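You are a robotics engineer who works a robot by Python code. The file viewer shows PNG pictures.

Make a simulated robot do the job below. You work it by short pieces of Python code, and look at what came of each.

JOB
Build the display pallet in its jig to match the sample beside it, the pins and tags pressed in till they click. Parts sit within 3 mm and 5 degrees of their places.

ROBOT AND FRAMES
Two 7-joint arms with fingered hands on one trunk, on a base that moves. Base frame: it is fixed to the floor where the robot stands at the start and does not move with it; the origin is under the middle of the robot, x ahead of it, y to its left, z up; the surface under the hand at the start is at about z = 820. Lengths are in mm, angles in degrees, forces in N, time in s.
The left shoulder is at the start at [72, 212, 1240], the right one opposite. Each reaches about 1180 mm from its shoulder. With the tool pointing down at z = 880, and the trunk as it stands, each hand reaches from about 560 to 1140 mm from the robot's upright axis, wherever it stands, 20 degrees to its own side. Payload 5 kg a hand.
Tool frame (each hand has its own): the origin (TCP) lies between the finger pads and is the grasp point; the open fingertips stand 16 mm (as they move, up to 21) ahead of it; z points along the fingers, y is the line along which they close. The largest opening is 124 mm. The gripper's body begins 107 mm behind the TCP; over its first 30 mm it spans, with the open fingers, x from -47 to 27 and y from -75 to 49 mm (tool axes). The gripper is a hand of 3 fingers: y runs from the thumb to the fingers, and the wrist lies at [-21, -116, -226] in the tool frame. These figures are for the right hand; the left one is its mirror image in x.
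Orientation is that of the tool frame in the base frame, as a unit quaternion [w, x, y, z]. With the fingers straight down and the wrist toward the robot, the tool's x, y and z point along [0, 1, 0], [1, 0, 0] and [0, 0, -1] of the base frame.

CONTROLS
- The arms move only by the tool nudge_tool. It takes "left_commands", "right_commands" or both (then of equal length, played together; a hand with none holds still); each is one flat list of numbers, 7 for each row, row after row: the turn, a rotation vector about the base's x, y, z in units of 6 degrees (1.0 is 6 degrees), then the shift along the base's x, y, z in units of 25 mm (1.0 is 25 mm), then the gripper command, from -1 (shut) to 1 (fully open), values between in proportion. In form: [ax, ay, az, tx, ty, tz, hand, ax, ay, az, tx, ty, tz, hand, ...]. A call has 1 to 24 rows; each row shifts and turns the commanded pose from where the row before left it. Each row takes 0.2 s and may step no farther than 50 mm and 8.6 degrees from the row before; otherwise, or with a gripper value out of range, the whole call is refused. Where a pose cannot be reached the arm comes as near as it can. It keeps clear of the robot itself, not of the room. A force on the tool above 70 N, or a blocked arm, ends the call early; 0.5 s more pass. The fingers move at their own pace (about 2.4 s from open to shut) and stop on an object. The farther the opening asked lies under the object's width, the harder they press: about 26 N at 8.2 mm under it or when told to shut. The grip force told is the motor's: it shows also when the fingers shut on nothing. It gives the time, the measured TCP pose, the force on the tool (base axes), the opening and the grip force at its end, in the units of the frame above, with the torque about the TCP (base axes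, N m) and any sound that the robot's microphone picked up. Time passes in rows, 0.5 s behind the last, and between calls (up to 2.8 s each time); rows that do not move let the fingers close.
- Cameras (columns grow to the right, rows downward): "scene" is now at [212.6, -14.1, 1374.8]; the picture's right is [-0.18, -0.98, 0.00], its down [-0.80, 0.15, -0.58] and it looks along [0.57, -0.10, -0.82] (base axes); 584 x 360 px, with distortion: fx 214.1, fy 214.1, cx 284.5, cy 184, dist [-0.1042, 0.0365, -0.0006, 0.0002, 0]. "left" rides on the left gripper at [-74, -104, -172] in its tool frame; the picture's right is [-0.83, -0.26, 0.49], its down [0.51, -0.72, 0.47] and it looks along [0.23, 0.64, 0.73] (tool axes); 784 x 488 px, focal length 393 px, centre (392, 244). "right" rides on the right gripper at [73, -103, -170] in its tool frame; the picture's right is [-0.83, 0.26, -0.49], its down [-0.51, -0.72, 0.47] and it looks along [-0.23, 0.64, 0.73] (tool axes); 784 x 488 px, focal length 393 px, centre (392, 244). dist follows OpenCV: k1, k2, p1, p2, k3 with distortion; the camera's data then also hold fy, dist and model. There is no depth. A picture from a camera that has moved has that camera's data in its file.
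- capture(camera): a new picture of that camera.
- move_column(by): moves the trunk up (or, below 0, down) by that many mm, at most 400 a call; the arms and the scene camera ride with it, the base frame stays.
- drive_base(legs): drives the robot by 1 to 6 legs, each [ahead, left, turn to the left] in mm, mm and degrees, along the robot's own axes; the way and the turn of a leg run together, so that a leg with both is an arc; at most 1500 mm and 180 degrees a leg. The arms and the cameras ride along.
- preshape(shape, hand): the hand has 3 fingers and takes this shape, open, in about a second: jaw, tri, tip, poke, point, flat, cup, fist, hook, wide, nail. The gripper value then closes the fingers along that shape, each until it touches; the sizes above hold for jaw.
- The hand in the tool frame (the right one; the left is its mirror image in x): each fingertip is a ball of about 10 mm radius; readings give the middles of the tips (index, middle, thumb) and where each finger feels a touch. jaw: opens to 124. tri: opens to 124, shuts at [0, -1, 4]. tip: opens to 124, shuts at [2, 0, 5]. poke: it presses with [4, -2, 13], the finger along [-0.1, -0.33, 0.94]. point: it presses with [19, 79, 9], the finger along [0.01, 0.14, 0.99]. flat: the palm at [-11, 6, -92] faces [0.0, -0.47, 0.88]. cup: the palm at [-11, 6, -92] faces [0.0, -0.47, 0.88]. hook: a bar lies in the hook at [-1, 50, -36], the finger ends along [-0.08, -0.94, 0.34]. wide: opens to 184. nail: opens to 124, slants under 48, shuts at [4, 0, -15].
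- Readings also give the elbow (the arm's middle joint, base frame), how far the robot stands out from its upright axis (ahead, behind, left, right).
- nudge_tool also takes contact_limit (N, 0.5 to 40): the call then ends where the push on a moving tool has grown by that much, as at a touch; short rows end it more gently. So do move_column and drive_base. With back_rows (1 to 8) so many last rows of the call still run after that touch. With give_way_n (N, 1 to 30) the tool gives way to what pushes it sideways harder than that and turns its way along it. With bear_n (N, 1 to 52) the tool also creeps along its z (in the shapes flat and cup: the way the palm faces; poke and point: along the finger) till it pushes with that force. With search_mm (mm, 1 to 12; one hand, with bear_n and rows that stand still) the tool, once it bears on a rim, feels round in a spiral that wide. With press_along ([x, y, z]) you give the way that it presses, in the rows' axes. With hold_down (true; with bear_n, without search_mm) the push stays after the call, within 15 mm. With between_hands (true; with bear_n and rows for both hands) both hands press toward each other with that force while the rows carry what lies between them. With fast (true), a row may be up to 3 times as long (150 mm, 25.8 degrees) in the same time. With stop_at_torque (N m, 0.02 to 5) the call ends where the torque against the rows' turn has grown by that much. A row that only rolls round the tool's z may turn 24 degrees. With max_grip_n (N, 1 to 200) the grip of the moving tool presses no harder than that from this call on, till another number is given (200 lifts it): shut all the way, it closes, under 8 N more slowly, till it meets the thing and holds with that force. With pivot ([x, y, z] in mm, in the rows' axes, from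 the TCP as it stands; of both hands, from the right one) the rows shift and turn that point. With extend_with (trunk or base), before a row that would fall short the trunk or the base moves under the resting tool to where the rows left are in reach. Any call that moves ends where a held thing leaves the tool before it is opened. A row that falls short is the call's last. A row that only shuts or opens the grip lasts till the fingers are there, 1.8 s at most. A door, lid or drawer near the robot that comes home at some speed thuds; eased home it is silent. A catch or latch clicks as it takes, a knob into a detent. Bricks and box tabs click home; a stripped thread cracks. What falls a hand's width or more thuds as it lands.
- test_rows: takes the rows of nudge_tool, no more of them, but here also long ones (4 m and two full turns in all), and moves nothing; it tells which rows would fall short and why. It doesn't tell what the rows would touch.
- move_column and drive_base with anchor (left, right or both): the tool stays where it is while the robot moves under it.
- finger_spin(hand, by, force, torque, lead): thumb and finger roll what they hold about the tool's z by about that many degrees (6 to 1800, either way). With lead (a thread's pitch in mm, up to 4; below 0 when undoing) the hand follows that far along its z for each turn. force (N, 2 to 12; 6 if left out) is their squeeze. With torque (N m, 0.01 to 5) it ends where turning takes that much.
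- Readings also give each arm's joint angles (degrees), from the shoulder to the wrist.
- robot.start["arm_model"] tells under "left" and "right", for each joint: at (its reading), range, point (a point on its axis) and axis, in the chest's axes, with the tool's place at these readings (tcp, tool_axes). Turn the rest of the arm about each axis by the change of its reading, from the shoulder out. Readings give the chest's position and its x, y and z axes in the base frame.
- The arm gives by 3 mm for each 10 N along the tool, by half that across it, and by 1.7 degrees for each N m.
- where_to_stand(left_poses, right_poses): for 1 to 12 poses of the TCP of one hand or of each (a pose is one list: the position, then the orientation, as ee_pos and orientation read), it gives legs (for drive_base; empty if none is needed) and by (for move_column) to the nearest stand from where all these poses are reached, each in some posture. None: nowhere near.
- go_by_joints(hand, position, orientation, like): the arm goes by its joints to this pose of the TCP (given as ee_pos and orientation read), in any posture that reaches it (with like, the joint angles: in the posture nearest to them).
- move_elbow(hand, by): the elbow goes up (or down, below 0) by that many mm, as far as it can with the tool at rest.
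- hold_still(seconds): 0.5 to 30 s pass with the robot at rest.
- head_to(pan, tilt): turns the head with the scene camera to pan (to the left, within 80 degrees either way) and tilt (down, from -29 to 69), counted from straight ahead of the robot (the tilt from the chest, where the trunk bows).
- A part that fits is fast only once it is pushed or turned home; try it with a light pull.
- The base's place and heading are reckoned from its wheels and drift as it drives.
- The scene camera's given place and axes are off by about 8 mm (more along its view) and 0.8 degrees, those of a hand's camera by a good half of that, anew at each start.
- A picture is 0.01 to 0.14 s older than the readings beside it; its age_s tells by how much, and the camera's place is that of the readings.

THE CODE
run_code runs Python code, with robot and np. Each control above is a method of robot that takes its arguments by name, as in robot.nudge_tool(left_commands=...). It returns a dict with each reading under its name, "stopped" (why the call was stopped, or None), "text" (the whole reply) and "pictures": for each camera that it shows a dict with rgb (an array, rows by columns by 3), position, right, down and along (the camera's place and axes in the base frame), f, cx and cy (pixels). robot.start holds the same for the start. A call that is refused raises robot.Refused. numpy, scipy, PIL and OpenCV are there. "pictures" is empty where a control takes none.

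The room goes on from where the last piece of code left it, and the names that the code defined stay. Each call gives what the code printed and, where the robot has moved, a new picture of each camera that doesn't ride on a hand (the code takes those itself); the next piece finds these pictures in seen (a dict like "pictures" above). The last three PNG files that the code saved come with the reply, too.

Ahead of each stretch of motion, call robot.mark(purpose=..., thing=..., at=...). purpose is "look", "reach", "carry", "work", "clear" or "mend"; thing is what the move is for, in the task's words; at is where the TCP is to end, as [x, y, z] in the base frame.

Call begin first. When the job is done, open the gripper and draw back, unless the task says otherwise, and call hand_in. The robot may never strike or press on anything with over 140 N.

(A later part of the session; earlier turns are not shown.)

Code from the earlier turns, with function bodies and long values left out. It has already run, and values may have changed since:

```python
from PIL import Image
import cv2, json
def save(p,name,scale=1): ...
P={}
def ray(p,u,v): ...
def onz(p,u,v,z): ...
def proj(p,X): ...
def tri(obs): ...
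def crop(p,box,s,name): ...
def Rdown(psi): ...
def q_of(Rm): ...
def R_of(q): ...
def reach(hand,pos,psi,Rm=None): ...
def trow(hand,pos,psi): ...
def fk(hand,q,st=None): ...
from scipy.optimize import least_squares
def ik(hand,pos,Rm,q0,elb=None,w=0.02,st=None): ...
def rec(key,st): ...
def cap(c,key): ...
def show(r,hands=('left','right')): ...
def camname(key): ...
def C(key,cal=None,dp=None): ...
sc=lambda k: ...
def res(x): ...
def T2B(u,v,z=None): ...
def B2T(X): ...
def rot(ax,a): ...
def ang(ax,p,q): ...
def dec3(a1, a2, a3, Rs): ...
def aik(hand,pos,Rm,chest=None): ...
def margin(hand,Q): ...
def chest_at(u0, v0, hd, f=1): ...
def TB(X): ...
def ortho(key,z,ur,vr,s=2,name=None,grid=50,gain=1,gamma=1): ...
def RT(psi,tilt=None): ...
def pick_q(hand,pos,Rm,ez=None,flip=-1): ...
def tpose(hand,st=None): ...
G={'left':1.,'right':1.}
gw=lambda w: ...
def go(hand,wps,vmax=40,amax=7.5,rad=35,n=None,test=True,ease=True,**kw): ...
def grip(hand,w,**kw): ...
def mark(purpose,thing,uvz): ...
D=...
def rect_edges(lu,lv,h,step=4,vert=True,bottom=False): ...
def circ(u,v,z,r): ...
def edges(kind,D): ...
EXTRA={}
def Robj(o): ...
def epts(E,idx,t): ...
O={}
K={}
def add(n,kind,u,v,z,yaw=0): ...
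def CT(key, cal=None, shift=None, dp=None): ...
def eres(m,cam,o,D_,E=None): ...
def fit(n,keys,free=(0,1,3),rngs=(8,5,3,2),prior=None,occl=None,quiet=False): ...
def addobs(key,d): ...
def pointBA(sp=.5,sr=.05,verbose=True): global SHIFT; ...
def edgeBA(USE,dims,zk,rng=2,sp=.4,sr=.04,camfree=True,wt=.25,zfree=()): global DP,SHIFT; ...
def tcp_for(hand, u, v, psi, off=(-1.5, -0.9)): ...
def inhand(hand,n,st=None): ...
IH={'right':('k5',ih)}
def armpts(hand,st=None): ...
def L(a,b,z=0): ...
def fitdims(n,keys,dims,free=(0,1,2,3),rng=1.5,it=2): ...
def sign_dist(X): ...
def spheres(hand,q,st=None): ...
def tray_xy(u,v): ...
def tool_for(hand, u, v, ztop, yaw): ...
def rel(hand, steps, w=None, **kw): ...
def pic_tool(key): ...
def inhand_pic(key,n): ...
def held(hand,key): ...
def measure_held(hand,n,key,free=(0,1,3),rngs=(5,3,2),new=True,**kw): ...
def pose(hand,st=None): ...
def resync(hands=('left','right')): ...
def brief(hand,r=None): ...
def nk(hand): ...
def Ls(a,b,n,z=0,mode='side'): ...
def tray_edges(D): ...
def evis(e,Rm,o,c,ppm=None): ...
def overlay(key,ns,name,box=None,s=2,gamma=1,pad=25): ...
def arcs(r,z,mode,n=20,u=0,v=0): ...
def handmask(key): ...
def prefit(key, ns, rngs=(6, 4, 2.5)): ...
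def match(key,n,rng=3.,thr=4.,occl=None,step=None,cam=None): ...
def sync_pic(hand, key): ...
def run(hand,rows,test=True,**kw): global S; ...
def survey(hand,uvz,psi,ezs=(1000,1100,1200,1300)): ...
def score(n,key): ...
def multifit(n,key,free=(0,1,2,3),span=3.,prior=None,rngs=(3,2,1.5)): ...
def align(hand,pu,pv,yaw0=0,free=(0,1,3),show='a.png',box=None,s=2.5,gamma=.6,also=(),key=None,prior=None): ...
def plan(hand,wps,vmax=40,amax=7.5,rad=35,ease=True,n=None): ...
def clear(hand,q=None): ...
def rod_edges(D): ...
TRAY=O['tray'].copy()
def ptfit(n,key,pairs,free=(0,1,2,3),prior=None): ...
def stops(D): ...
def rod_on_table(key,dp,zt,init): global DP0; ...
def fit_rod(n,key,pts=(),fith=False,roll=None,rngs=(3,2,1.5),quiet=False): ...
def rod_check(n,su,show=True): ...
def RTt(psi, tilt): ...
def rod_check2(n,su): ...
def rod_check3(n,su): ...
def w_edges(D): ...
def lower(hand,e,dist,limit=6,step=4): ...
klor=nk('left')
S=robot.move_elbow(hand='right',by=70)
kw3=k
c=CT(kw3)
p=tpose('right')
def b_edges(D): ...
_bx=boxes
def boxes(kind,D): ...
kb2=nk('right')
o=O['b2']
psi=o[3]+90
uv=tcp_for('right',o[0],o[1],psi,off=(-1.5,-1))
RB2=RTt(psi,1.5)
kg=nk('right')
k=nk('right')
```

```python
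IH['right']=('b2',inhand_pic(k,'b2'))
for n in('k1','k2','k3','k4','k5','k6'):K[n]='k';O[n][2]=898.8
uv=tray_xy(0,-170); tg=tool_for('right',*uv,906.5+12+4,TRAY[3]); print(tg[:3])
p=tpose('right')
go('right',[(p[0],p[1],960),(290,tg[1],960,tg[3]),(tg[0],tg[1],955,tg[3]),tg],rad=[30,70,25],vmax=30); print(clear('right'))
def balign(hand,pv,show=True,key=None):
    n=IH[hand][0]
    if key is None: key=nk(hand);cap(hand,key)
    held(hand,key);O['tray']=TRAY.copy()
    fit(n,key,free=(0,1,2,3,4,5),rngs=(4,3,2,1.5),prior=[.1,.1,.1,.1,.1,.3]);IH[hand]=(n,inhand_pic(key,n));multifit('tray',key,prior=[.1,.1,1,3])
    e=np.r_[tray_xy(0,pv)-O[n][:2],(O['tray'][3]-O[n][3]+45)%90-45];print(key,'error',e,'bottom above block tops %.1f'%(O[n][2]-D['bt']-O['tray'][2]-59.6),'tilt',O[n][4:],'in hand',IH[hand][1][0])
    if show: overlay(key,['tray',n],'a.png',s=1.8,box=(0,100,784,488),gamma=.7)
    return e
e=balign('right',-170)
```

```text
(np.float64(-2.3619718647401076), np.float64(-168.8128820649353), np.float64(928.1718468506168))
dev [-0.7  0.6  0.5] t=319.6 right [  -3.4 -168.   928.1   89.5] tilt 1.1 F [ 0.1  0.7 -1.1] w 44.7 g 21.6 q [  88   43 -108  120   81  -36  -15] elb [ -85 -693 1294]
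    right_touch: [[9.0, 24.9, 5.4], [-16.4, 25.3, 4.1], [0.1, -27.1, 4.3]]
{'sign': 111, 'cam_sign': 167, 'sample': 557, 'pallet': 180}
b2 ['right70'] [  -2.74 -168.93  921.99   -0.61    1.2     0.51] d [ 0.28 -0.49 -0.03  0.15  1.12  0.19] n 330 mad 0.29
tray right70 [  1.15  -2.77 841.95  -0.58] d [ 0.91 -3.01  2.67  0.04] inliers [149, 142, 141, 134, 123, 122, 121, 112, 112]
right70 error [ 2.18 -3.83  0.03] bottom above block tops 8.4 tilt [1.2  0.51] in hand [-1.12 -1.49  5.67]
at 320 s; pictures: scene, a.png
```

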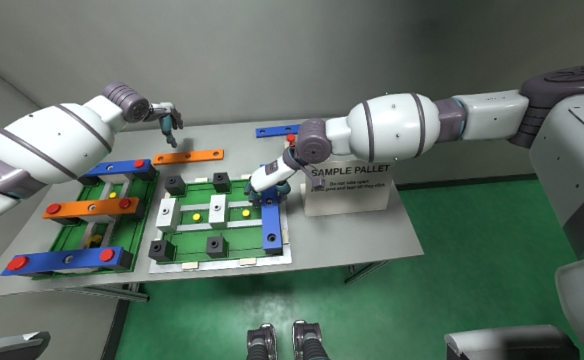

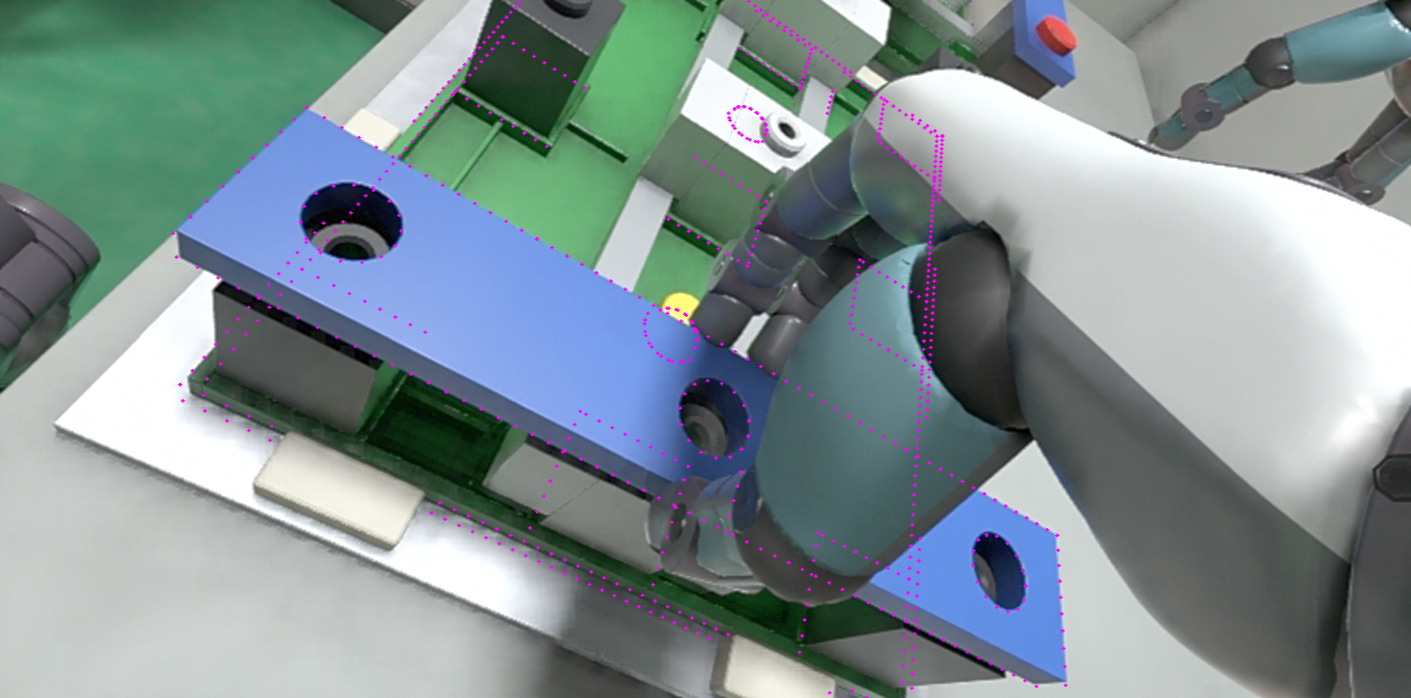

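```python
def register(key,ns,span=2.5,rngs=(3,2,1.5),zpri=.7):
    # shift of the picture's frame that lays the named things on their edges
    base=CT(key);Es={n:edges(K[n],D) for n in ns}
    def cam(x): c=dict(base);c['position']=base['position']-x;return c
    out=[]
    for du,dv in[(0,0),(span,span),(span,-span),(-span,span),(-span,-span)]:
        x=np.array([du,dv,0.])
        for rg in rngs:
            ms=[m for m in(match(key,n,rg,cam=cam(x)) for n in ns) if m]
            s=least_squares(lambda y:np.concatenate([eres(m,cam(y),O[m['n']],D,Es[m['n']]) for m in ms]+[y*[.05,.05,zpri]]),x,loss='cauchy',f_scale=max(.4,rg/5));x=s.x
        out.append((sum(len(m['t']) for m in(match(key,n,.8,cam=cam(x)) for n in ns) if m),x))
    out.sort(key=lambda t:-t[0]);print(key,'register',out[0][1],[o[0] for o in out]);return out[0][1]
class shifted:
    def __init__(s,ns,x):s.ns=ns;s.x=np.r_[x,0,0,0]
    def __enter__(s):
        s.old={n:O[n].copy() for n in s.ns}
        for n in s.ns:O[n]=O[n]+s.x
    def __exit__(s,*a):O.update(s.old)
O['tray']=TRAY.copy()
for n,(a_,b_) in dict(k5=(120,-170),k6=(-120,-170),k1=(120,170),k2=(-120,170),k3=(-120,0),k4=(120,0),w1=(0,170),w3=(0,0),w2=(0,-170)).items(): O[n]=np.r_[tray_xy(a_,b_),TRAY[2]+59.6,TRAY[3],0,0]
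PAL=['tray','k1','k2','k3','k4','k5','k6','w1','w2','w3']
EXTRA['o']=lambda D: circ(0,0,D['hb'],D['rb'])+circ(0,0,D['hb']-1,5.5)
def balign(hand,pv,row,key=None,s=1.8):
    n=IH[hand][0]
    if key is None: key=nk(hand);cap(hand,key)
    held(hand,key);fit(n,key,free=(0,1,2,3,4,5),rngs=(4,3,2,1.5),prior=[.1,.1,.1,.1,.1,.3]);IH[hand]=(n,inhand_pic(key,n))
    x=register(key,PAL)
    with shifted(PAL,x):
        hs=[O[n][:3]+Robj(O[n])@[k_*120,0,-D['bt']] for k_ in(-1,0,1)];hs.sort(key=lambda h:h[0])
        es=np.array([O[b][:3]-h for b,h in zip(row,hs)]);print('block top minus hole underside',es.round(1).tolist())
        e=np.r_[es.mean(0)[:2],np.degrees((es[2,1]-es[0,1])/240)];print('error',e,'tilt',O[n][4:],'in hand',IH[hand][1][0])
        overlay(key,[n,*row,'tray'],'a.png',s=s,box=(0,100,784,488),gamma=.7)
    return e
e=balign('right',-170,['k6','w2','k5'],key='right70')
```

```text
b2 ['right70'] [  -2.74 -168.93  921.99   -0.61    1.2     0.51] d [ 0. -0.  0.  0.  0.  0.] n 330 mad 0.29
right70 register [0.43 0.18 0.59] [736, 596, 576, 570, 501]
block top minus hole underside [[1.7, -0.9, -11.6], [1.7, -0.9, -10.5], [1.7, -0.9, -9.4]]
error [ 1.69 -0.89 -0.01] tilt [1.2  0.51] in hand [-1.12 -1.49  5.67]
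at 320 s; pictures: a.png
```

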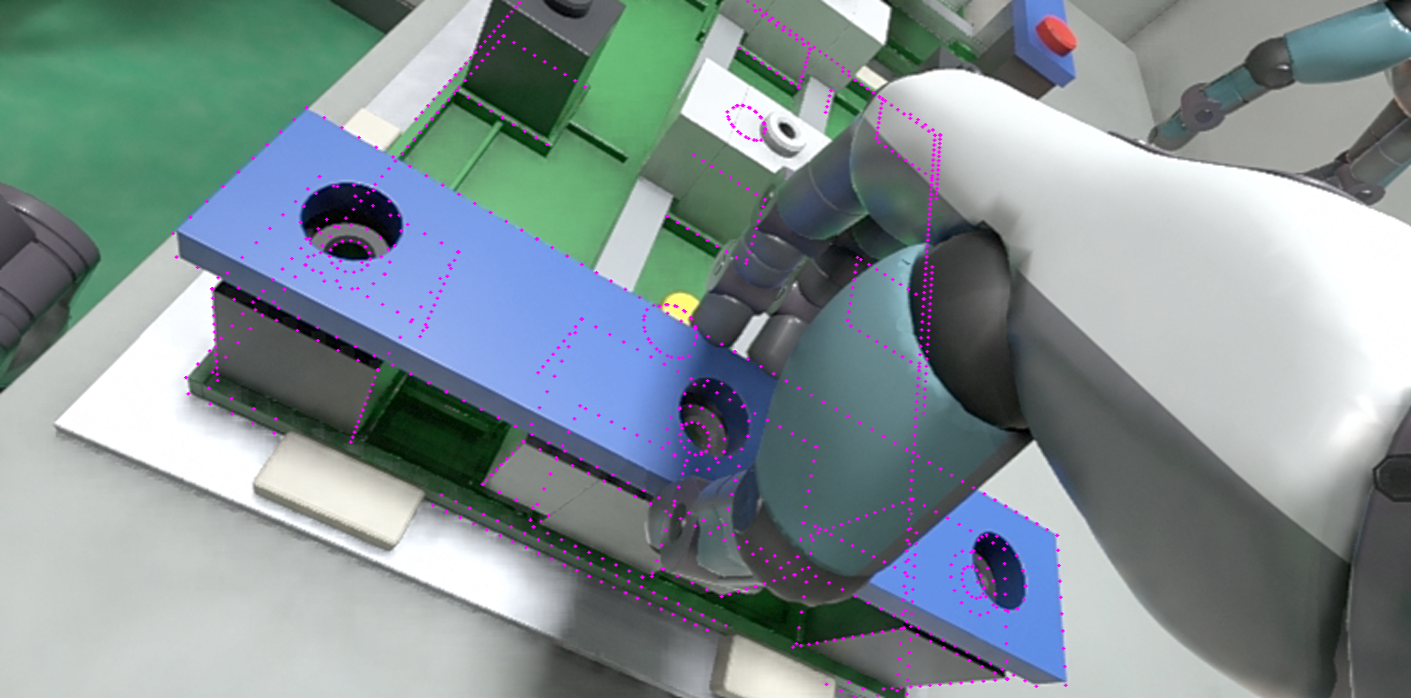

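```python
rel('right',[(1.1,-.6,0,0,0,-.3),(.6,-.3,-.5,0,0,-.15),(0,0,-2)]+[(0,0,-2.5)]*6,contact_limit=7)
e=balign('right',-170,['k6','w2','k5'],s=1.4)
```

```text
dev [-0.5  0.9  8.5] t=321.8 right [  -1.8 -168.4  918.8   89.2] tilt 0.8 F [ 0.1 -0.4 -0.5] w 45.1 g 22.1 q [  87   43 -108  119   80  -35  -16] elb [ -87 -692 1294]
    STOP stopped in row 9 (right hand): the force on the tool changed by as much as was asked; the 
    right_touch: [[8.7, 25.1, 5.0], [-16.5, 25.1, 4.4], [0.5, -27.2, 4.2]]
b2 ['right71'] [   0.   -170.26  913.76   -0.68    0.88    0.14] d [-0.13  0.22  0.12 -0.   -0.18  0.1 ] n 331 mad 0.24
right71 register [ 0.89 -0.76  0.64] [695, 610, 555, 380, 331]
block top minus hole underside [[-0.7, -0.6, -2.6], [-0.7, -0.4, -2.2], [-0.7, -0.3, -1.9]]
error [-0.68 -0.43  0.06] tilt [0.88 0.14] in hand [-0.98 -1.26  5.56]
at 322 s; pictures: scene, a.png
```

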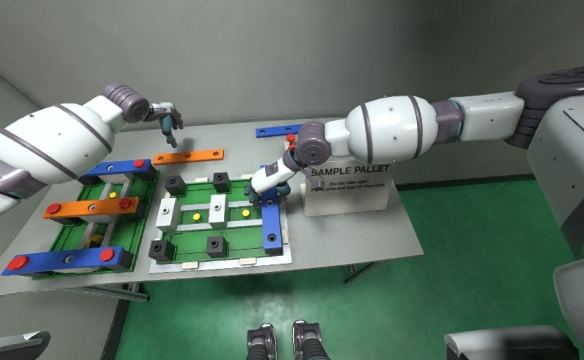

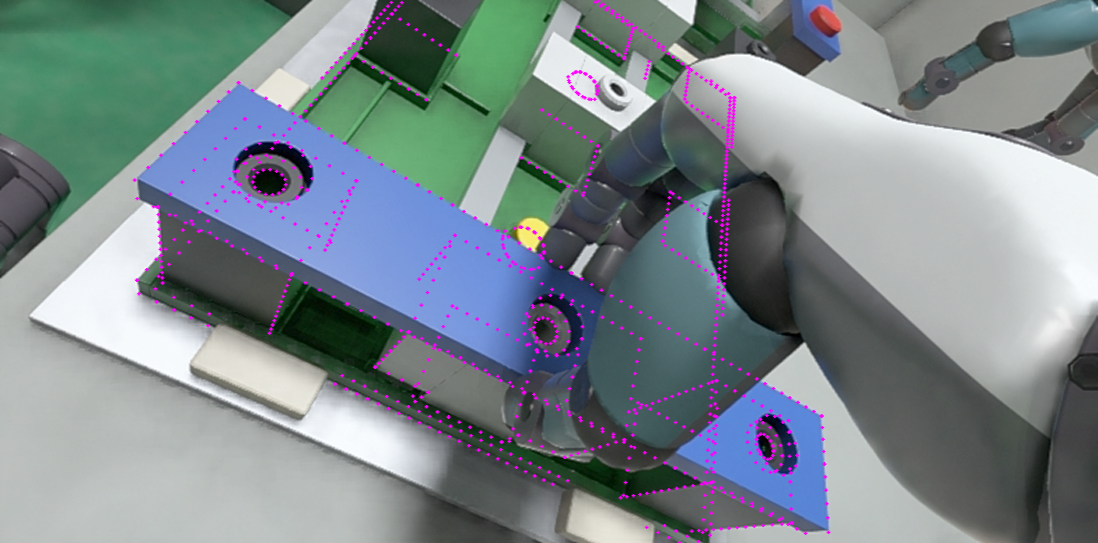

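```python
mark('clear','blue board',(-2,-168,970))
grip('right',66)
k=nk('right');cap('right',k);O['b2']=np.r_[tray_xy(0,-170),912,TRAY[3],0,0];fit('b2',k,free=(0,1,2,3,5),rngs=(4,3,2,1.5));x=register(k,PAL);print('b2 top above block tops',O['b2'][2]-x[2]-O['k6'][2],'offset',O['b2'][:2]-x[:2]-tray_xy(0,-170));O['b2'][:3]-=x
o=O['b1'];psi=o[3]-90;uv=tcp_for('right',o[0],o[1],psi,off=(-1.5,-1));RB1=RTt(psi,1)
survey('right',(*uv,837),RB1,(1150,1200,1250,1300))
mark('reach','blue board',(*uv,838))
p=tpose('right')
go('right',[(p[0],p[1],985),(200,-190,985,50),(uv[0]-8,uv[1],975,RB1,63),(uv[0]-3,uv[1],885,RB1,63)],rad=[30,80,30]); print(clear('right'))
kb1=nk('right');cap('right',kb1);multifit('b1',kb1,free=(0,1,2,3),prior=[.02,.02,.2,.02]);print(pic_tool(kb1)[0]);overlay(kb1,['b1'],'a.png',s=1.4,box=(0,0,784,488),gamma=.8)
O['or'][:4]=[298.8,164.3,831.5,89.8];multifit('or',klor,free=(0,1,3))
o=O['or'];psi=o[3]-90;uv=tcp_for('left',o[0],o[1],psi,off=(-1.5,-1));RO=RTt(psi,1)
mark('reach','orange board',(*uv,838))
go('left',[(*uv,862,RO,68)],vmax=25); print(clear('left'))
kor=nk('left');cap('left',kor);multifit('or',kor,free=(0,1,2,3),prior=[.02,.02,.2,.02]);print(pic_tool(kor)[0]);overlay(kor,['or'],'b.png',s=1.4,box=(0,100,784,488),gamma=.8);
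```

```text
dev [ 0.4 -1.  -0.6] t=323.1 right [  -1.4 -169.5  918.2   89.2] tilt 1.0 F [-0.1  0.1  0.4] w 64.8 g 0.1 q [  87   43 -109  119   80  -35  -16] elb [ -84 -693 1295]
b2 ['right72'] [  -0.04 -170.71  914.46   -0.93    0.     -0.2 ] d [ 1.55 -0.97  2.46 -0.31 -0.2 ] n 215 mad 0.19
right72 register [ 0.34  0.75 -0.35] [627, 595, 576, 541, 404]
b2 top above block tops 15.920996378361565 offset [ 1.22 -1.71]
   right [ 420. -277.  837.] elb [ -57. -550. 1147.] [ 67.  23. -73.  64.  35. -52.  48.] {'sign': 45, 'cam_sign': 221, 'sample': 472, 'pallet': 159}
   right [ 420. -277.  837.] elb [ -34. -558. 1198.] [ 75.  24. -89.  64.  42. -47.  56.] {'sign': 74, 'cam_sign': 221, 'sample': 472, 'pallet': 159}
   right [ 420. -277.  837.] elb [ -14. -552. 1249.] [  83.   23. -105.   64.   48.  -41.   64.] {'sign': 103, 'cam_sign': 221, 'sample': 472, 'pallet': 159}
   right [ 420. -277.  837.] elb [   5. -531. 1298.] [  91.   20. -121.   64.   54.  -34.   73.] {'sign': 125, 'cam_sign': 221, 'sample': 472, 'pallet': 159}
dev [-2.5 -0.   2. ] t=327.1 right [ 414.7 -277.5  887.     3. ] tilt 0.9 F [-0.4 -1.2  0.3] w 63.7 g 0.1 q [ 83  27 -97  70  48 -47  60] elb [ -22 -575 1254]
{'sign': 126, 'cam_sign': 227, 'sample': 487, 'pallet': 188}
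b1 right73 [ 418.79 -279.05  831.96   92.63] d [-0.51 -0.05  1.29 -0.01] inliers [205, 205, 205, 205, 145, 79, 63, 52, 49]
[ 416.17 -275.91  887.92]
or left53 [298.43 163.98 831.5   89.72] d [-0.37 -0.32 -0.08] inliers [183, 183, 183, 97, 82, 76, 66, 51, 50]
dev [-1.4  1.8 -1.4] t=328.8 left [298.  164.3 860.6   0.1] tilt 0.6 F [-0.1  0.4  0.3] w 67.5 g 0.0 q [ 52  52 -59  89  40 -52  42] elb [-204  388 1160]
{'sign': 443, 'cam_sign': 373, 'sample': 116, 'pallet': 105}
or left74 [298.5  164.25 830.39  89.6 ] d [ 0.08  0.27 -1.11 -0.13] inliers [205, 205, 204, 98, 83, 83, 81, 54, 53]
[299.17 164.24 859.43]
at 329 s; pictures: scene, a.png, b.png
```

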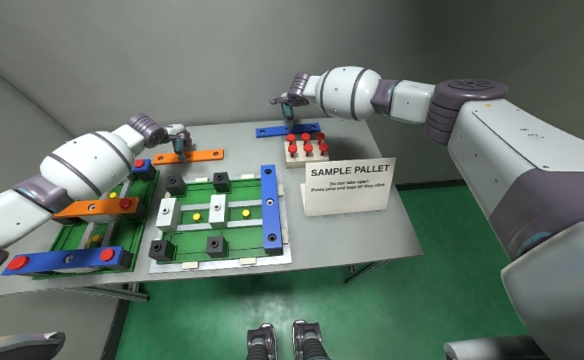

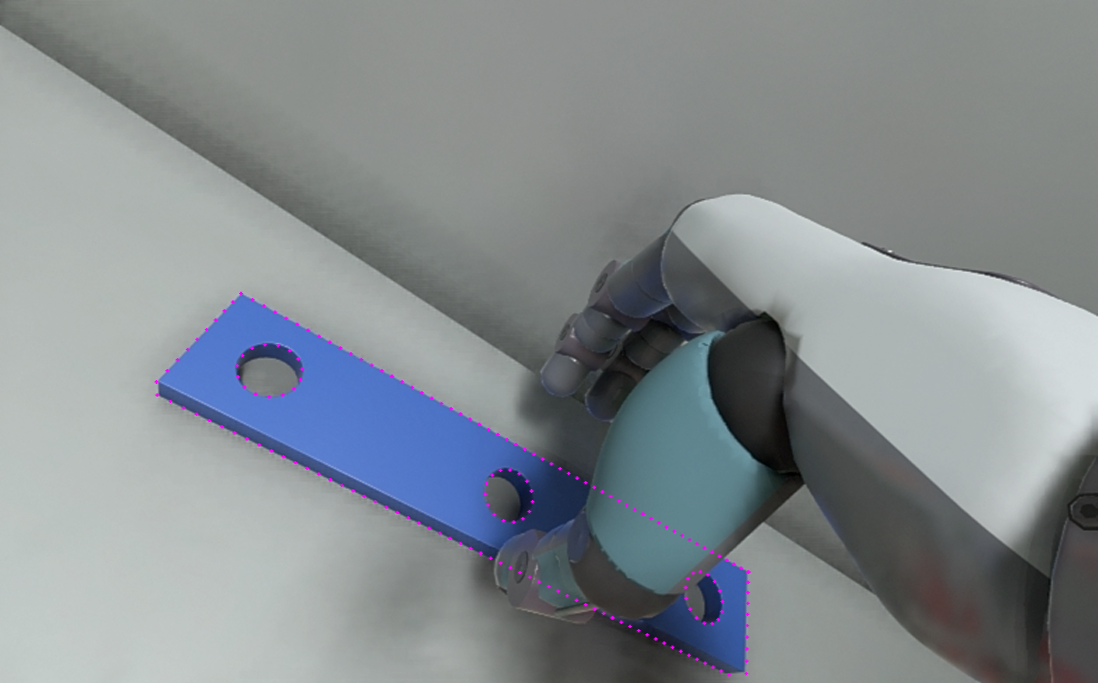

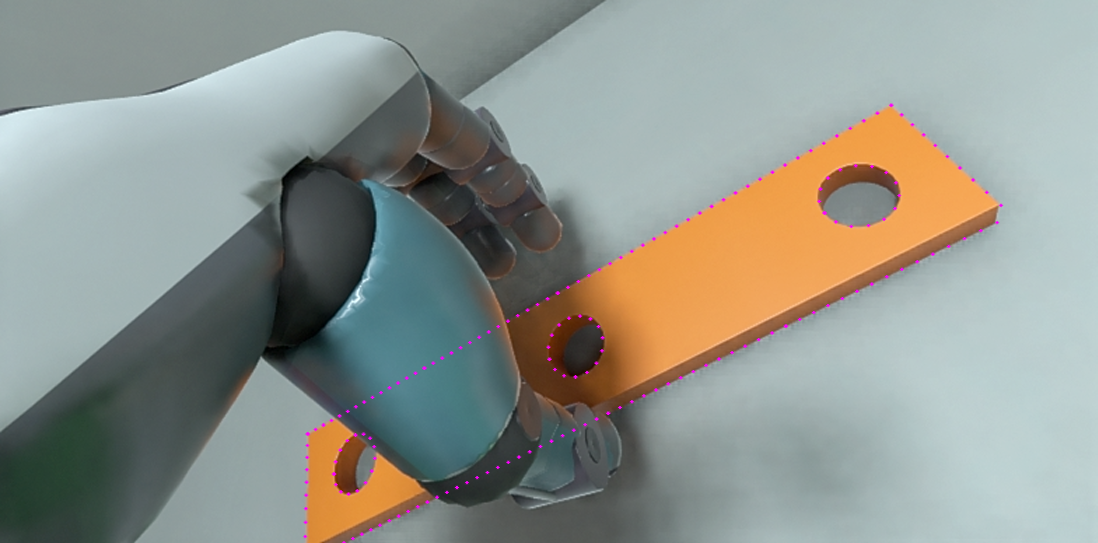

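```python
import inspect
print(D); print({k:np.round(v,1).tolist() for k,v in O.items()}); print(PAL)
brief('left');brief('right')
overlay(kor,['or'],'a.png',s=1.5,box=(0,0,784,488),gamma=.7)
overlay(kb1,['b1'],'b.png',s=1.5,box=(0,0,784,488),gamma=.7)
cap('scene','sc_now'); Image.fromarray(cv2.resize(P['sc_now']['rgb'],None,fx=2.2,fy=2.2,interpolation=cv2.INTER_CUBIC)).save('c.png')
```

```text
{'a': np.float64(47.59677709943883), 'h': np.float64(67.03406638455371), 'rb': np.float64(10.750046934832215), 'hb': np.float64(7.492115238568304), 'rh': np.float64(5.361439556441808), 'wl': np.float64(99.83814557559575), 'bl': 300.0, 'bw': 52.0, 'bt': 12.0, 'br': 12.5, 'bs': 120.0, 'rl': 369.5, 'rw': 20.7, 'tr': np.float64(12.018412530007165), 'th': np.float64(17.197832492696307), 'pr': np.float64(17.992953245902967), 'pi': np.float64(24.684438936692146), 'po': np.float64(27.28942282270957), 'tu': np.float64(149.98681927014906), 'tv': np.float64(199.46649879969834), 'pu': np.float64(120.1580695768642), 'pv': np.float64(169.7547425942091), 'ri': 12.5, 'ro': np.float64(15.310528030668488), 'rz': np.float64(-4.1225519402800055), 'rv': 85.0, 'gi': np.float64(49.19356072496546), 'go': 51.7, 'gz': 0.0, 'rimh': np.float64(14.915417253407652), 'ph': np.float64(9.805932548793669), 'pc': 1.2, 'rhh': 18.0, 'si': np.float64(184.49272889666054), 'so': np.float64(189.9561562337421), 'hw': np.float64(48.63742882162654)}
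{'k1': [122.1, 168.9, 898.9, -0.6, 0.0, 0.0], 'k2': [-117.9, 171.5, 898.9, -0.6, 0.0, 0.0], 'k3': [-119.8, 1.5, 898.9, -0.6, 0.0, 0.0], 'k4': [120.2, -1.0, 898.9, -0.6, 0.0, 0.0], 'k5': [118.4, -171.0, 898.9, -0.6, 0.0, 0.0], 'k6': [-121.6, -168.5, 898.9, -0.6, 0.0, 0.0], 'w1': [2.1, 170.2, 898.9, -0.6, 0.0, 0.0], 'w2': [-1.6, -169.7, 898.9, -0.6, 0.0, 0.0], 'w3': [0.2, 0.2, 898.9, -0.6, 0.0, 0.0], 'or': [298.5, 164.2, 830.4, 89.6, 0.0, 0.0], 'b1': [418.8, -279.1, 832.0, 92.6, 0.0, 0.0], 'b2': [-0.4, -171.5, 914.8, -0.9, 0.0, -0.2], 'rA': [-38.0, 0.7, 849.3, 89.4, 0.0, 0.0], 'rB': [38.4, -0.2, 849.3, 89.4, 0.0, 0.0], 't1': [1.2, 85.2, 849.0, 0.0, 0.0, 0.0], 't2': [-0.7, -84.8, 849.0, 0.0, 0.0, 0.0], 'p1': [222.7, -272.1, 911.7, -6.7, 0.0, 0.0], 'p2': [222.0, -332.0, 911.7, -5.4, 0.0, 0.0], 'p3': [221.3, -392.2, 911.7, -6.0, 0.0, 0.0], 'p4': [282.7, -272.7, 911.7, 6.2, 0.0, 0.0], 'p5': [282.1, -332.6, 911.7, 5.8, 0.0, 0.0], 'p6': [281.4, -392.8, 911.7, 3.9, 0.0, 0.0], 'tray': [0.2, 0.2, 839.3, -0.6, 0.0, 0.0], 'k5o': [-88.5, -497.7, 886.7, 26.9, 0.0, 0.0], 'k6o': [-130.9, -596.9, 886.7, -17.5, 0.0, 0.0], 'rAo': [368.9, 120.2, 836.6, 88.3, 0.0, 0.0], 'k1o': [337.9, -131.3, 886.7, -1.6, 0.0, 0.0], 'k2o': [297.1, 359.9, 886.7, 9.5, 0.0, 0.0]}
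['tray', 'k1', 'k2', 'k3', 'k4', 'k5', 'k6', 'w1', 'w2', 'w3']
t=328.8 left [298.  164.3 860.6   0.1] tilt 0.6 F [-0.1  0.4  0.3] w 67.5 g 0.0 q [ 52  52 -59  89  40 -52  42] elb [-204  388 1160]
t=328.8 right [ 414.7 -277.3  887.1    3. ] tilt 0.9 F [ 0.1  0.1 -0.2] w 63.7 g 0.0 q [ 83  27 -97  70  48 -47  60] elb [ -22 -575 1254]
at 329 s; pictures: a.png, b.png, c.png
```

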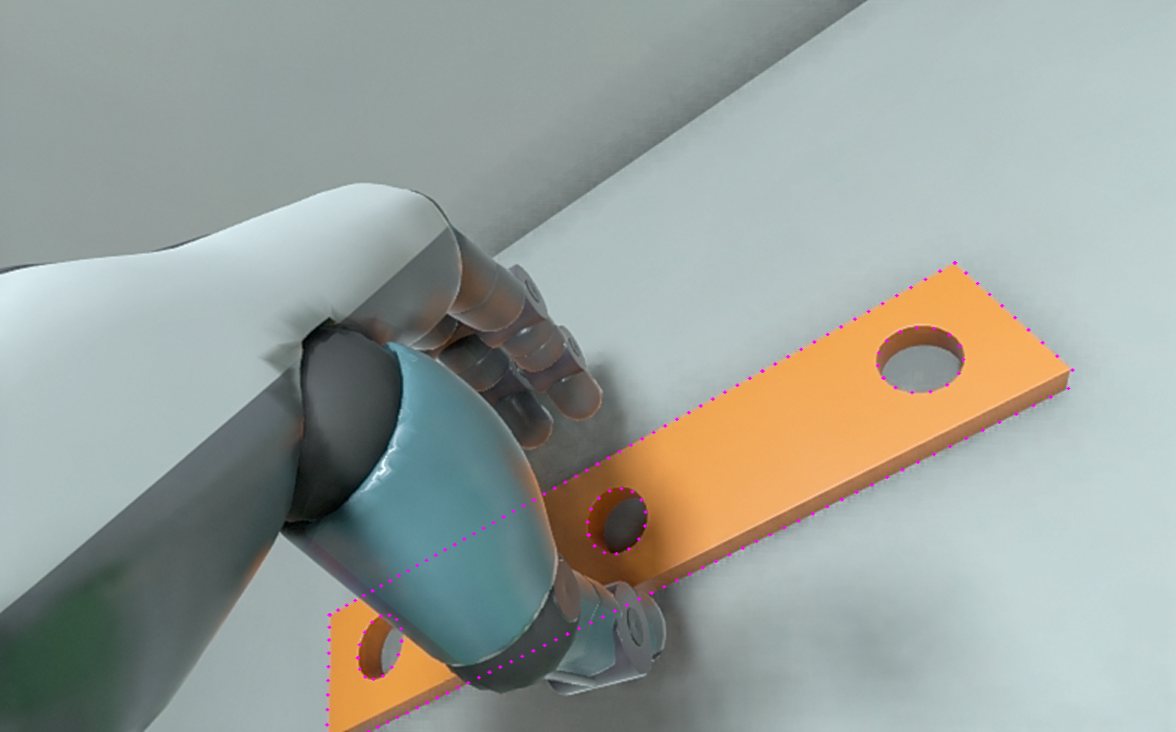

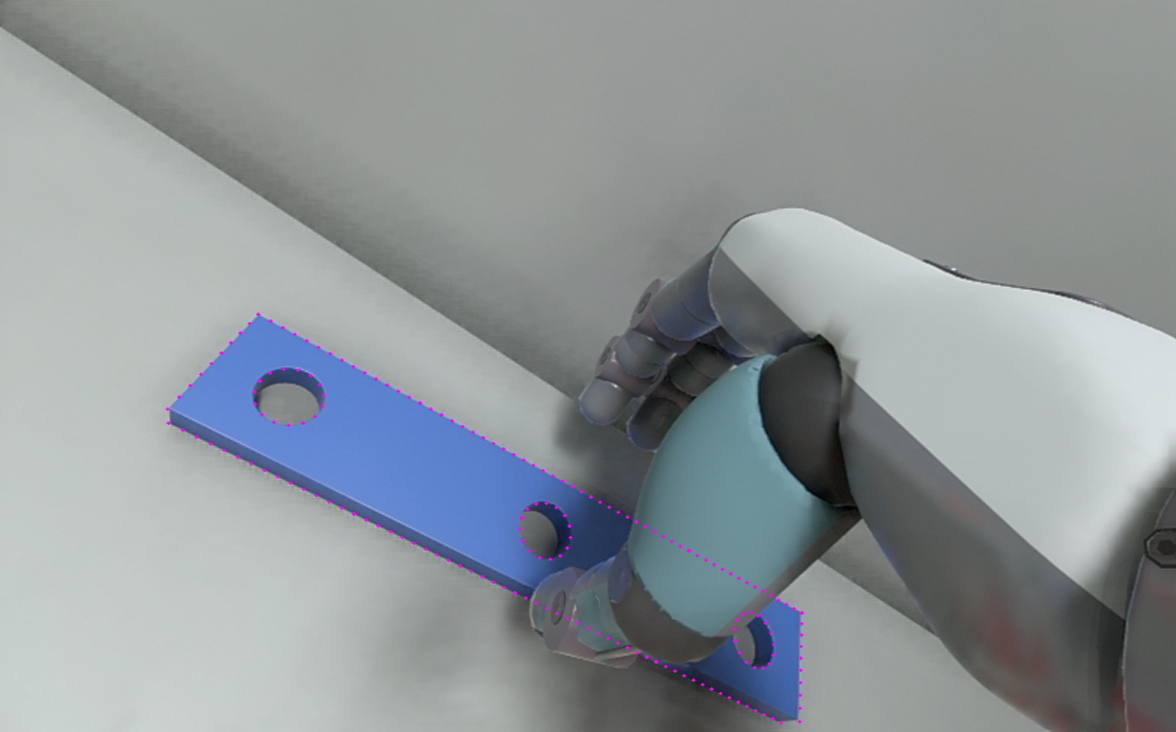

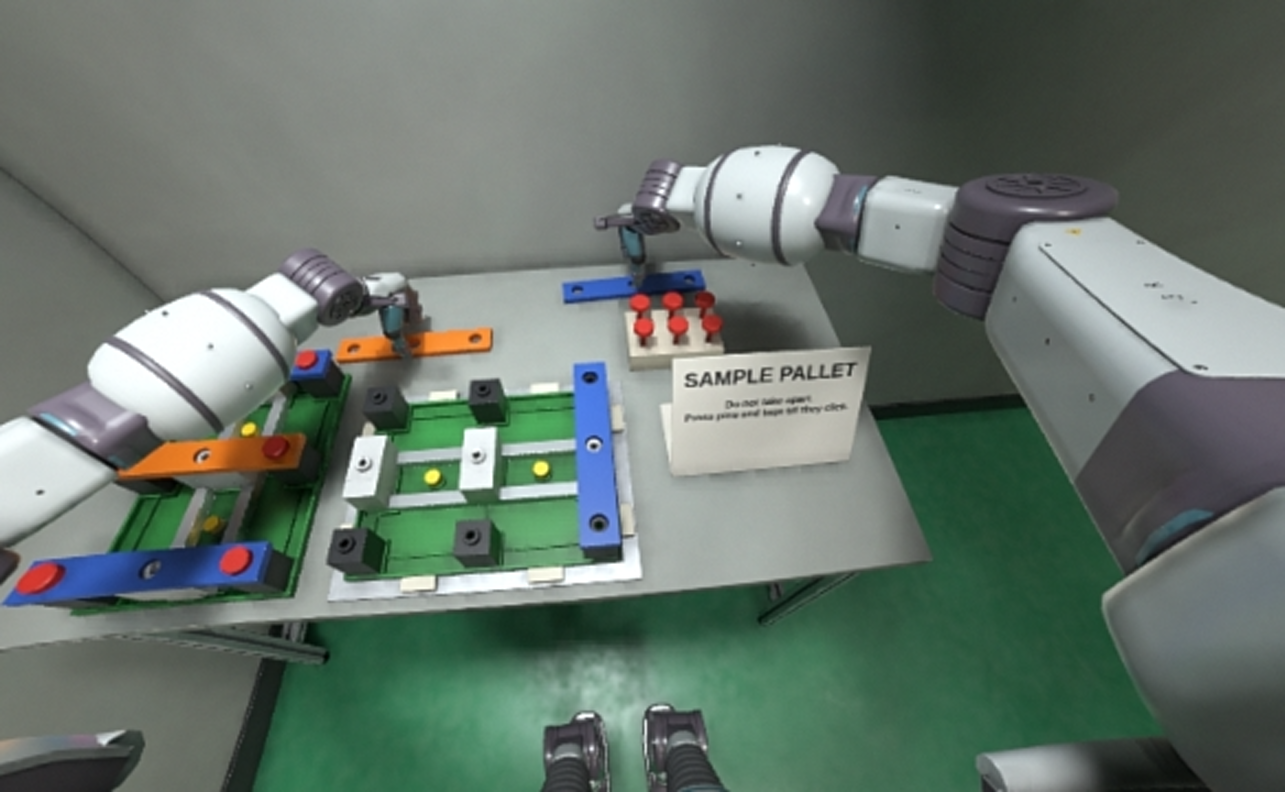

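```python
print(IH.get('right'), O['or'], pic_tool(kor)[0])
o=O['or']; xy=tcp_for('left',o[0],o[1],o[3]-90,off=(0,0.5))
print(xy)
mark('reach','orange board',(xy[0],xy[1],837))
sync_pic('left',kor)
go('left',[(xy[0],xy[1],o[2]+14,RO,68)],vmax=12)
rel('left',[(0,0,-2)]*6,contact_limit=4)
k=nk('left');cap('left',k); overlay(k,['or'],'a.png',s=1.5,box=(0,0,784,488),gamma=.7); print(pic_tool(k)[0])
```

```text
('b2', (array([-0.98, -1.26,  5.56]), array([[-1.,  0.,  0.],
       [ 0.,  1., -0.],
       [-0., -0., -1.]]))) [298.5  164.25 830.39  89.6    0.     0.  ] [299.17 164.24 859.43]
[298.   164.25]
dev [ 0.8 -0.4  1.7] t=329.6 left [298.8 163.9 846.1  -0.4] tilt 1.1 F [ 0.1 -0.   0.2] w 66.9 g 0.0 q [ 51  51 -59  88  38 -50  42] elb [-209  384 1151]
dev [-1.  -1.5  3.2] t=331.4 left [297.3 162.6 836.2  -0.4] tilt 1.1 F [ 0.9 -1.3  0.6] w 68.5 g 0.1 q [ 50  51 -59  88  38 -50  42] elb [-208  382 1145]
    STOP stopped in row 6 (left hand): the force on the tool changed by as much as was asked; the c
    left_touch: [None, None, [-4.6, -51.3, 16.9]]
[298.66 162.81 836.09]
at 331 s; pictures: scene, a.png
```

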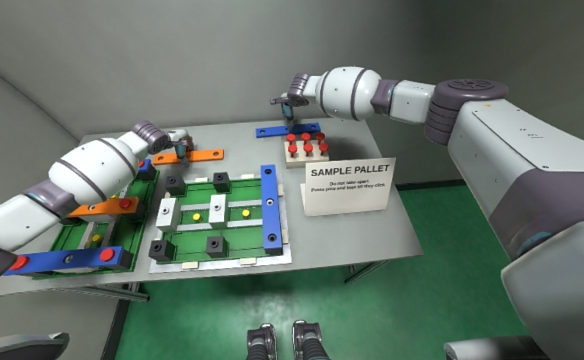

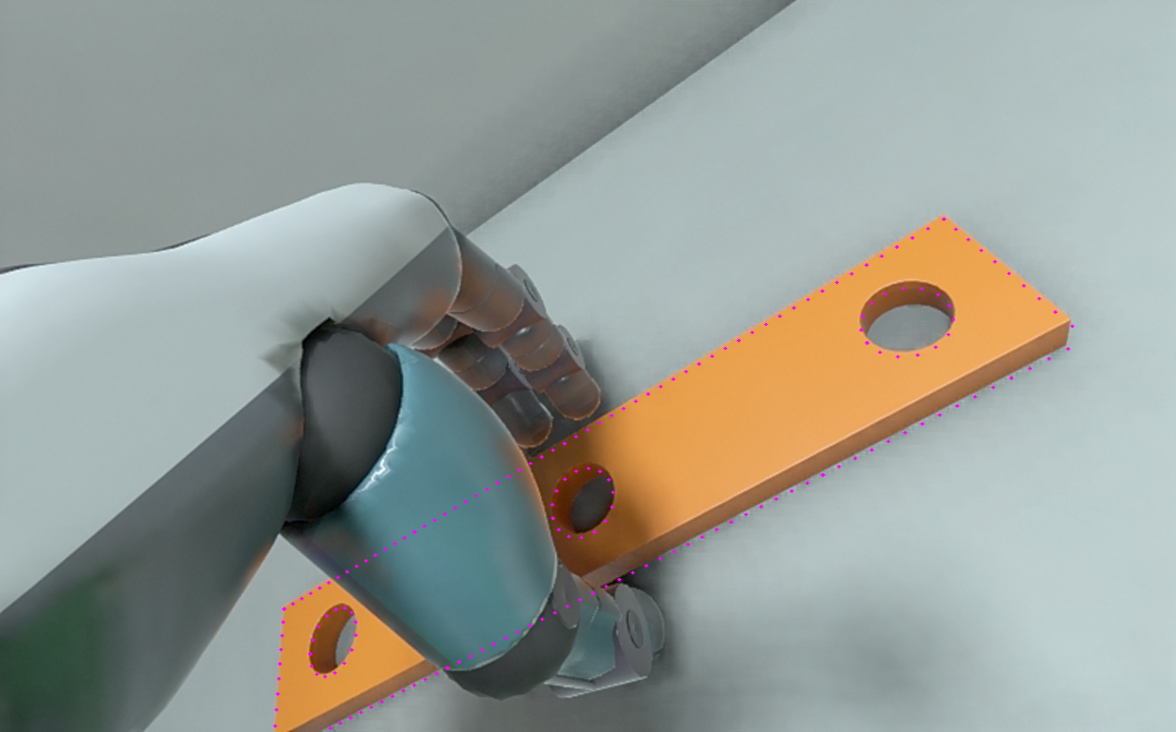

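```python
fit('or',k,free=(0,1,2,3),rngs=(6,4,2.5,1.5)); print('in hand',inhand_pic(k,'or')[0])
rel('left',[(0.4,0.6,0.0)],w=56)
grip('left',38)
k=nk('left');measure_held('left','or',k,free=(0,1,2,3,4,5),rngs=(5,3,2,1.5),prior=[.05,.05,.05,.05,.3,.3]); print(S['left_fingertips'])
overlay(k,['or'],'a.png',s=1.5,box=(0,0,784,488),gamma=.7)
```

```text
or ['left75'] [298.77 163.82 832.24  89.68   0.     0.  ] d [ 0.27 -0.43  1.85  0.08] n 219 mad 0.09
in hand [1.02 0.03 3.85]
dev [-0.6 -0.5 -0.2] t=332.7 left [297.1 162.7 836.   -0.4] tilt 1.1 F [ 0.8 -0.2  0.7] w 55.8 g 0.0 q [ 50  51 -59  88  38 -50  42] elb [-208  382 1145]
    left_touch: [None, None, [-5.2, -42.9, 15.6]]
dev [-0.3 -0.2  0.1] t=333.9 left [297.2 162.8 836.2  -0.4] tilt 0.9 F [-0.4  0.1  1.1] w 45.2 g 25.5 q [ 50  51 -59  88  38 -50  42] elb [-208  382 1145]
    left_touch: [[-9.4, 25.3, 5.6], [16.2, 26.7, 5.2], [-0.7, -27.2, 3.7]]
or ['left76'] [298.12 163.53 831.14  89.33   0.01  -0.75] d [-0.65 -0.28 -1.09 -0.35  0.01 -0.75] n 330 mad 0.16
 in hand [ 0.54 -0.53  4.85] rot [0.16 0.22 0.23]
[[-9.1, 32.3, 4.6], [15.8, 33.5, 4.8], [-0.6, -33.4, 4.9]]
at 334 s; pictures: scene, a.png
```

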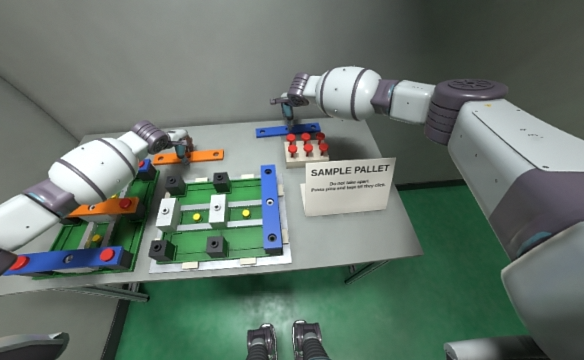

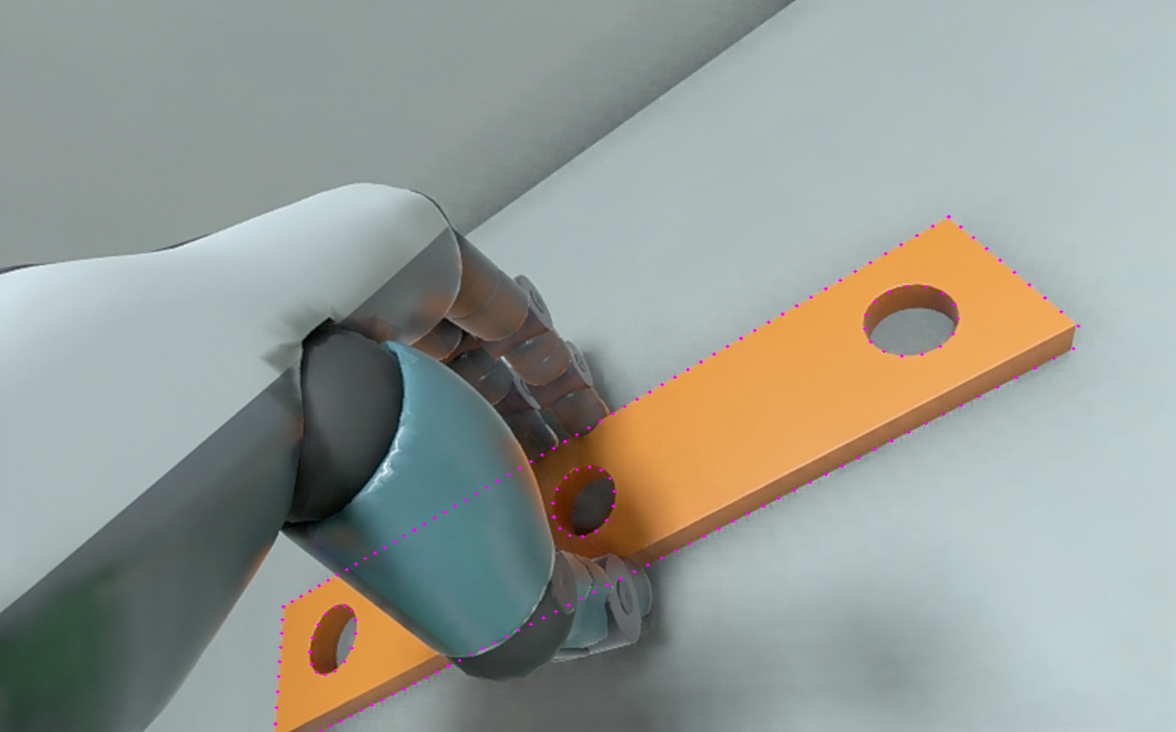

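```python
tg=tool_for('left',0.2,0.2,906.5+12+5,TRAY[3]); print(tg[:3],G)
mark('carry','orange board',(tg[0],tg[1],916))
p=tpose('left')
wp=[(p[0],p[1],880,RO,38),(p[0]-8,p[1]-8,965,RO,38),(tg[0]+10,tg[1]+5,965,tg[3],38),(tg[0],tg[1],tg[2]+4,tg[3],38)]
rows=plan('left',wp,32,7,35,True,None); print(len(rows))
t=robot.test_rows(left_commands=[float(x) for x in np.array(rows)[:24].ravel()]);print(t['text'][:300])
```

```text
(np.float64(-0.32275890177539285), np.float64(-0.3028242257066582), np.float64(928.3541820439724)) {'left': -0.3870967741935484, 'right': 0.016129032258064502}
19
every row is in reach
left fingertips at the last pose, as now bent (base frame): [[622.0, 57.0, 927.0], [647.0, 62.0, 928.0], [616.0, 124.0, 928.0]]
at 334 s; pictures: scene
```

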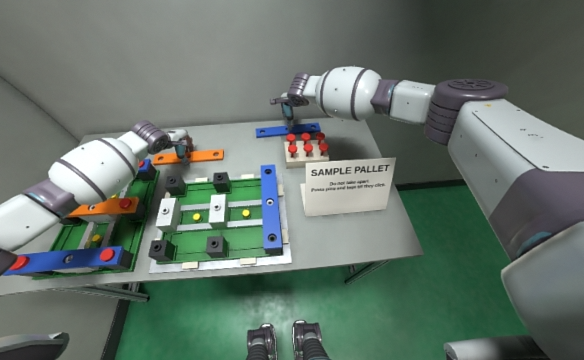

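```python
rel('left',[(0,0,4),(0,0,9)])
go('left',wp[1:],vmax=32,amax=7,rad=35)
e=balign('left',0,['k3','w3','k4'])
```

```text
dev [ 1.3  1.9 -1.3] t=334.8 left [298.7 164.8 847.9  -0.4] tilt 1.1 F [ 1.  -0.1 -2. ] w 45.2 g 22.9 q [ 51  52 -58  89  39 -50  41] elb [-209  387 1153]
    left_touch: [[-8.6, 26.1, 4.8], [15.7, 26.2, 4.9], [-0.5, -26.1, 3.8]]
dev [0.6 0.  0.4] t=339.1 left [  0.2  -0.3 932.8 -90.5] tilt 0.7 F [-0.5 -0.4 -2.8] w 45.2 g 22.4 q [ 52  64 -64 120  91 -56 -47] elb [-263  449 1214]
    left_touch: [[-9.1, 26.2, 5.3], [16.4, 26.2, 5.1], [-0.4, -25.2, 3.4]]
or ['left77'] [  4.13   1.34 926.15  -0.61  -0.76  -0.68] d [ 0.05  0.45  0.06  0.01 -0.37 -0.12] n 328 mad 0.26
left77 register [ 1.49 -0.98  0.36] [319, 308, 199, 194, 141]
block top minus hole underside [[-2.6, -1.9, -13.5], [-2.5, -1.9, -14.9], [-2.5, -2.0, -16.3]]
error [-2.55 -1.92 -0.02] tilt [-0.76 -0.68] in hand [ 0.59 -0.97  4.79]
at 339 s; pictures: scene, a.png
```

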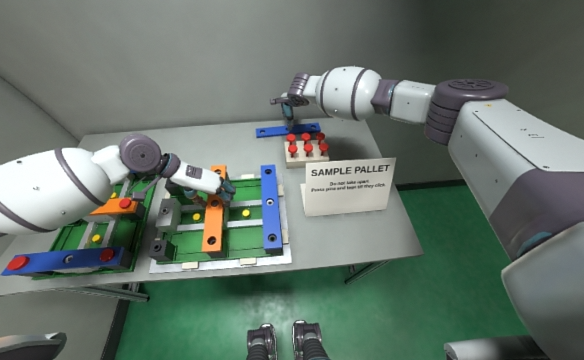

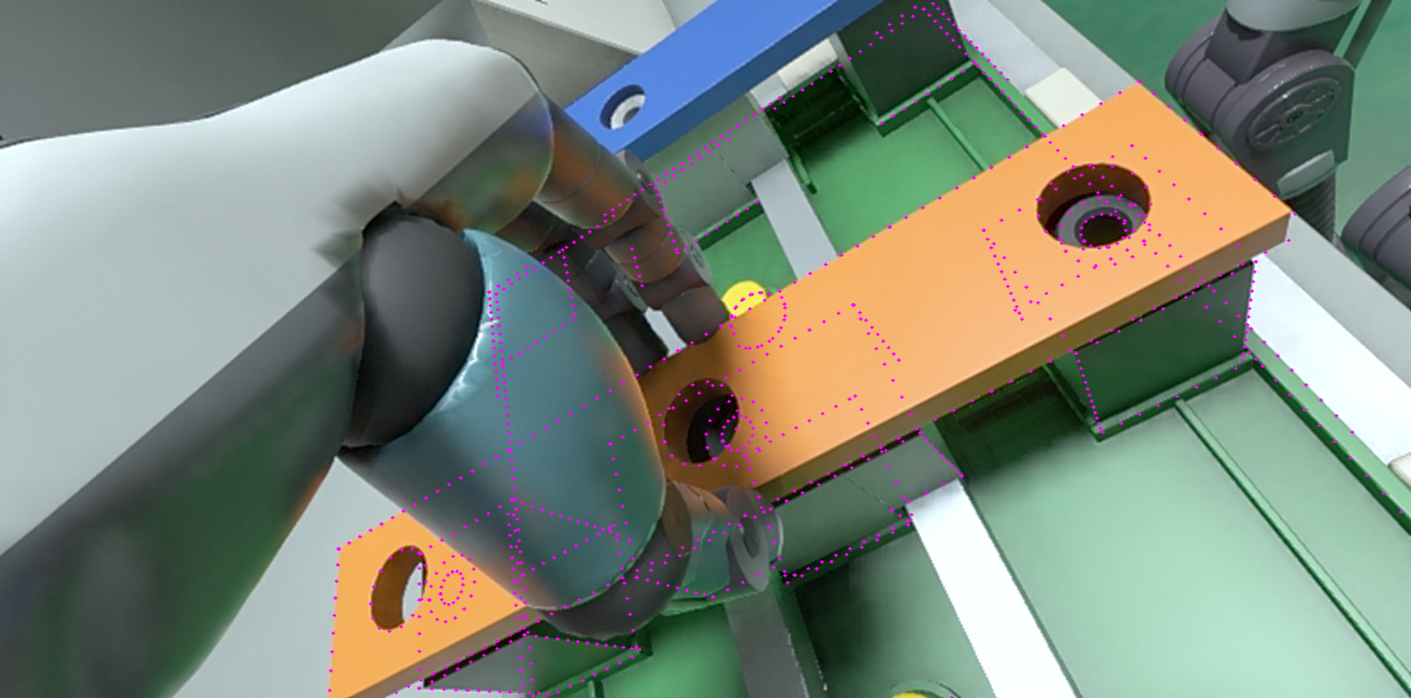

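```python
rel('left',[(e[0]*.7,e[1]*.7,-2,0,.4,.4),(e[0]*.3,e[1]*.3,-2,0,.3,.3)])
e=balign('left',0,['k3','w3','k4'])
```

```text
dev [2.8 0.  0.6] t=339.8 left [  0.1  -2.2 929.1 -90.4] tilt 0.6 F [ 0.2 -0.5 -1.4] w 45.2 g 22.8 q [ 52  64 -65 120  90 -57 -46] elb [-260  445 1212]
    left_touch: [[-9.2, 26.0, 5.1], [16.8, 26.3, 5.7], [0.8, -25.1, 4.1]]
or ['left78'] [  0.69  -0.96 922.58  -0.68  -0.06   0.1 ] d [-0.02  0.03 -0.    0.02 -0.08  0.03] n 332 mad 0.27
left78 register [-0.65 -0.76 -0.44] [319, 276, 184, 183, 142]
block top minus hole underside [[-1.1, 0.3, -12.3], [-1.1, 0.5, -12.1], [-1.1, 0.6, -11.9]]
error [-1.08  0.46  0.06] tilt [-0.06  0.1 ] in hand [ 0.57 -1.    4.79]
at 340 s; pictures: scene, a.png
```

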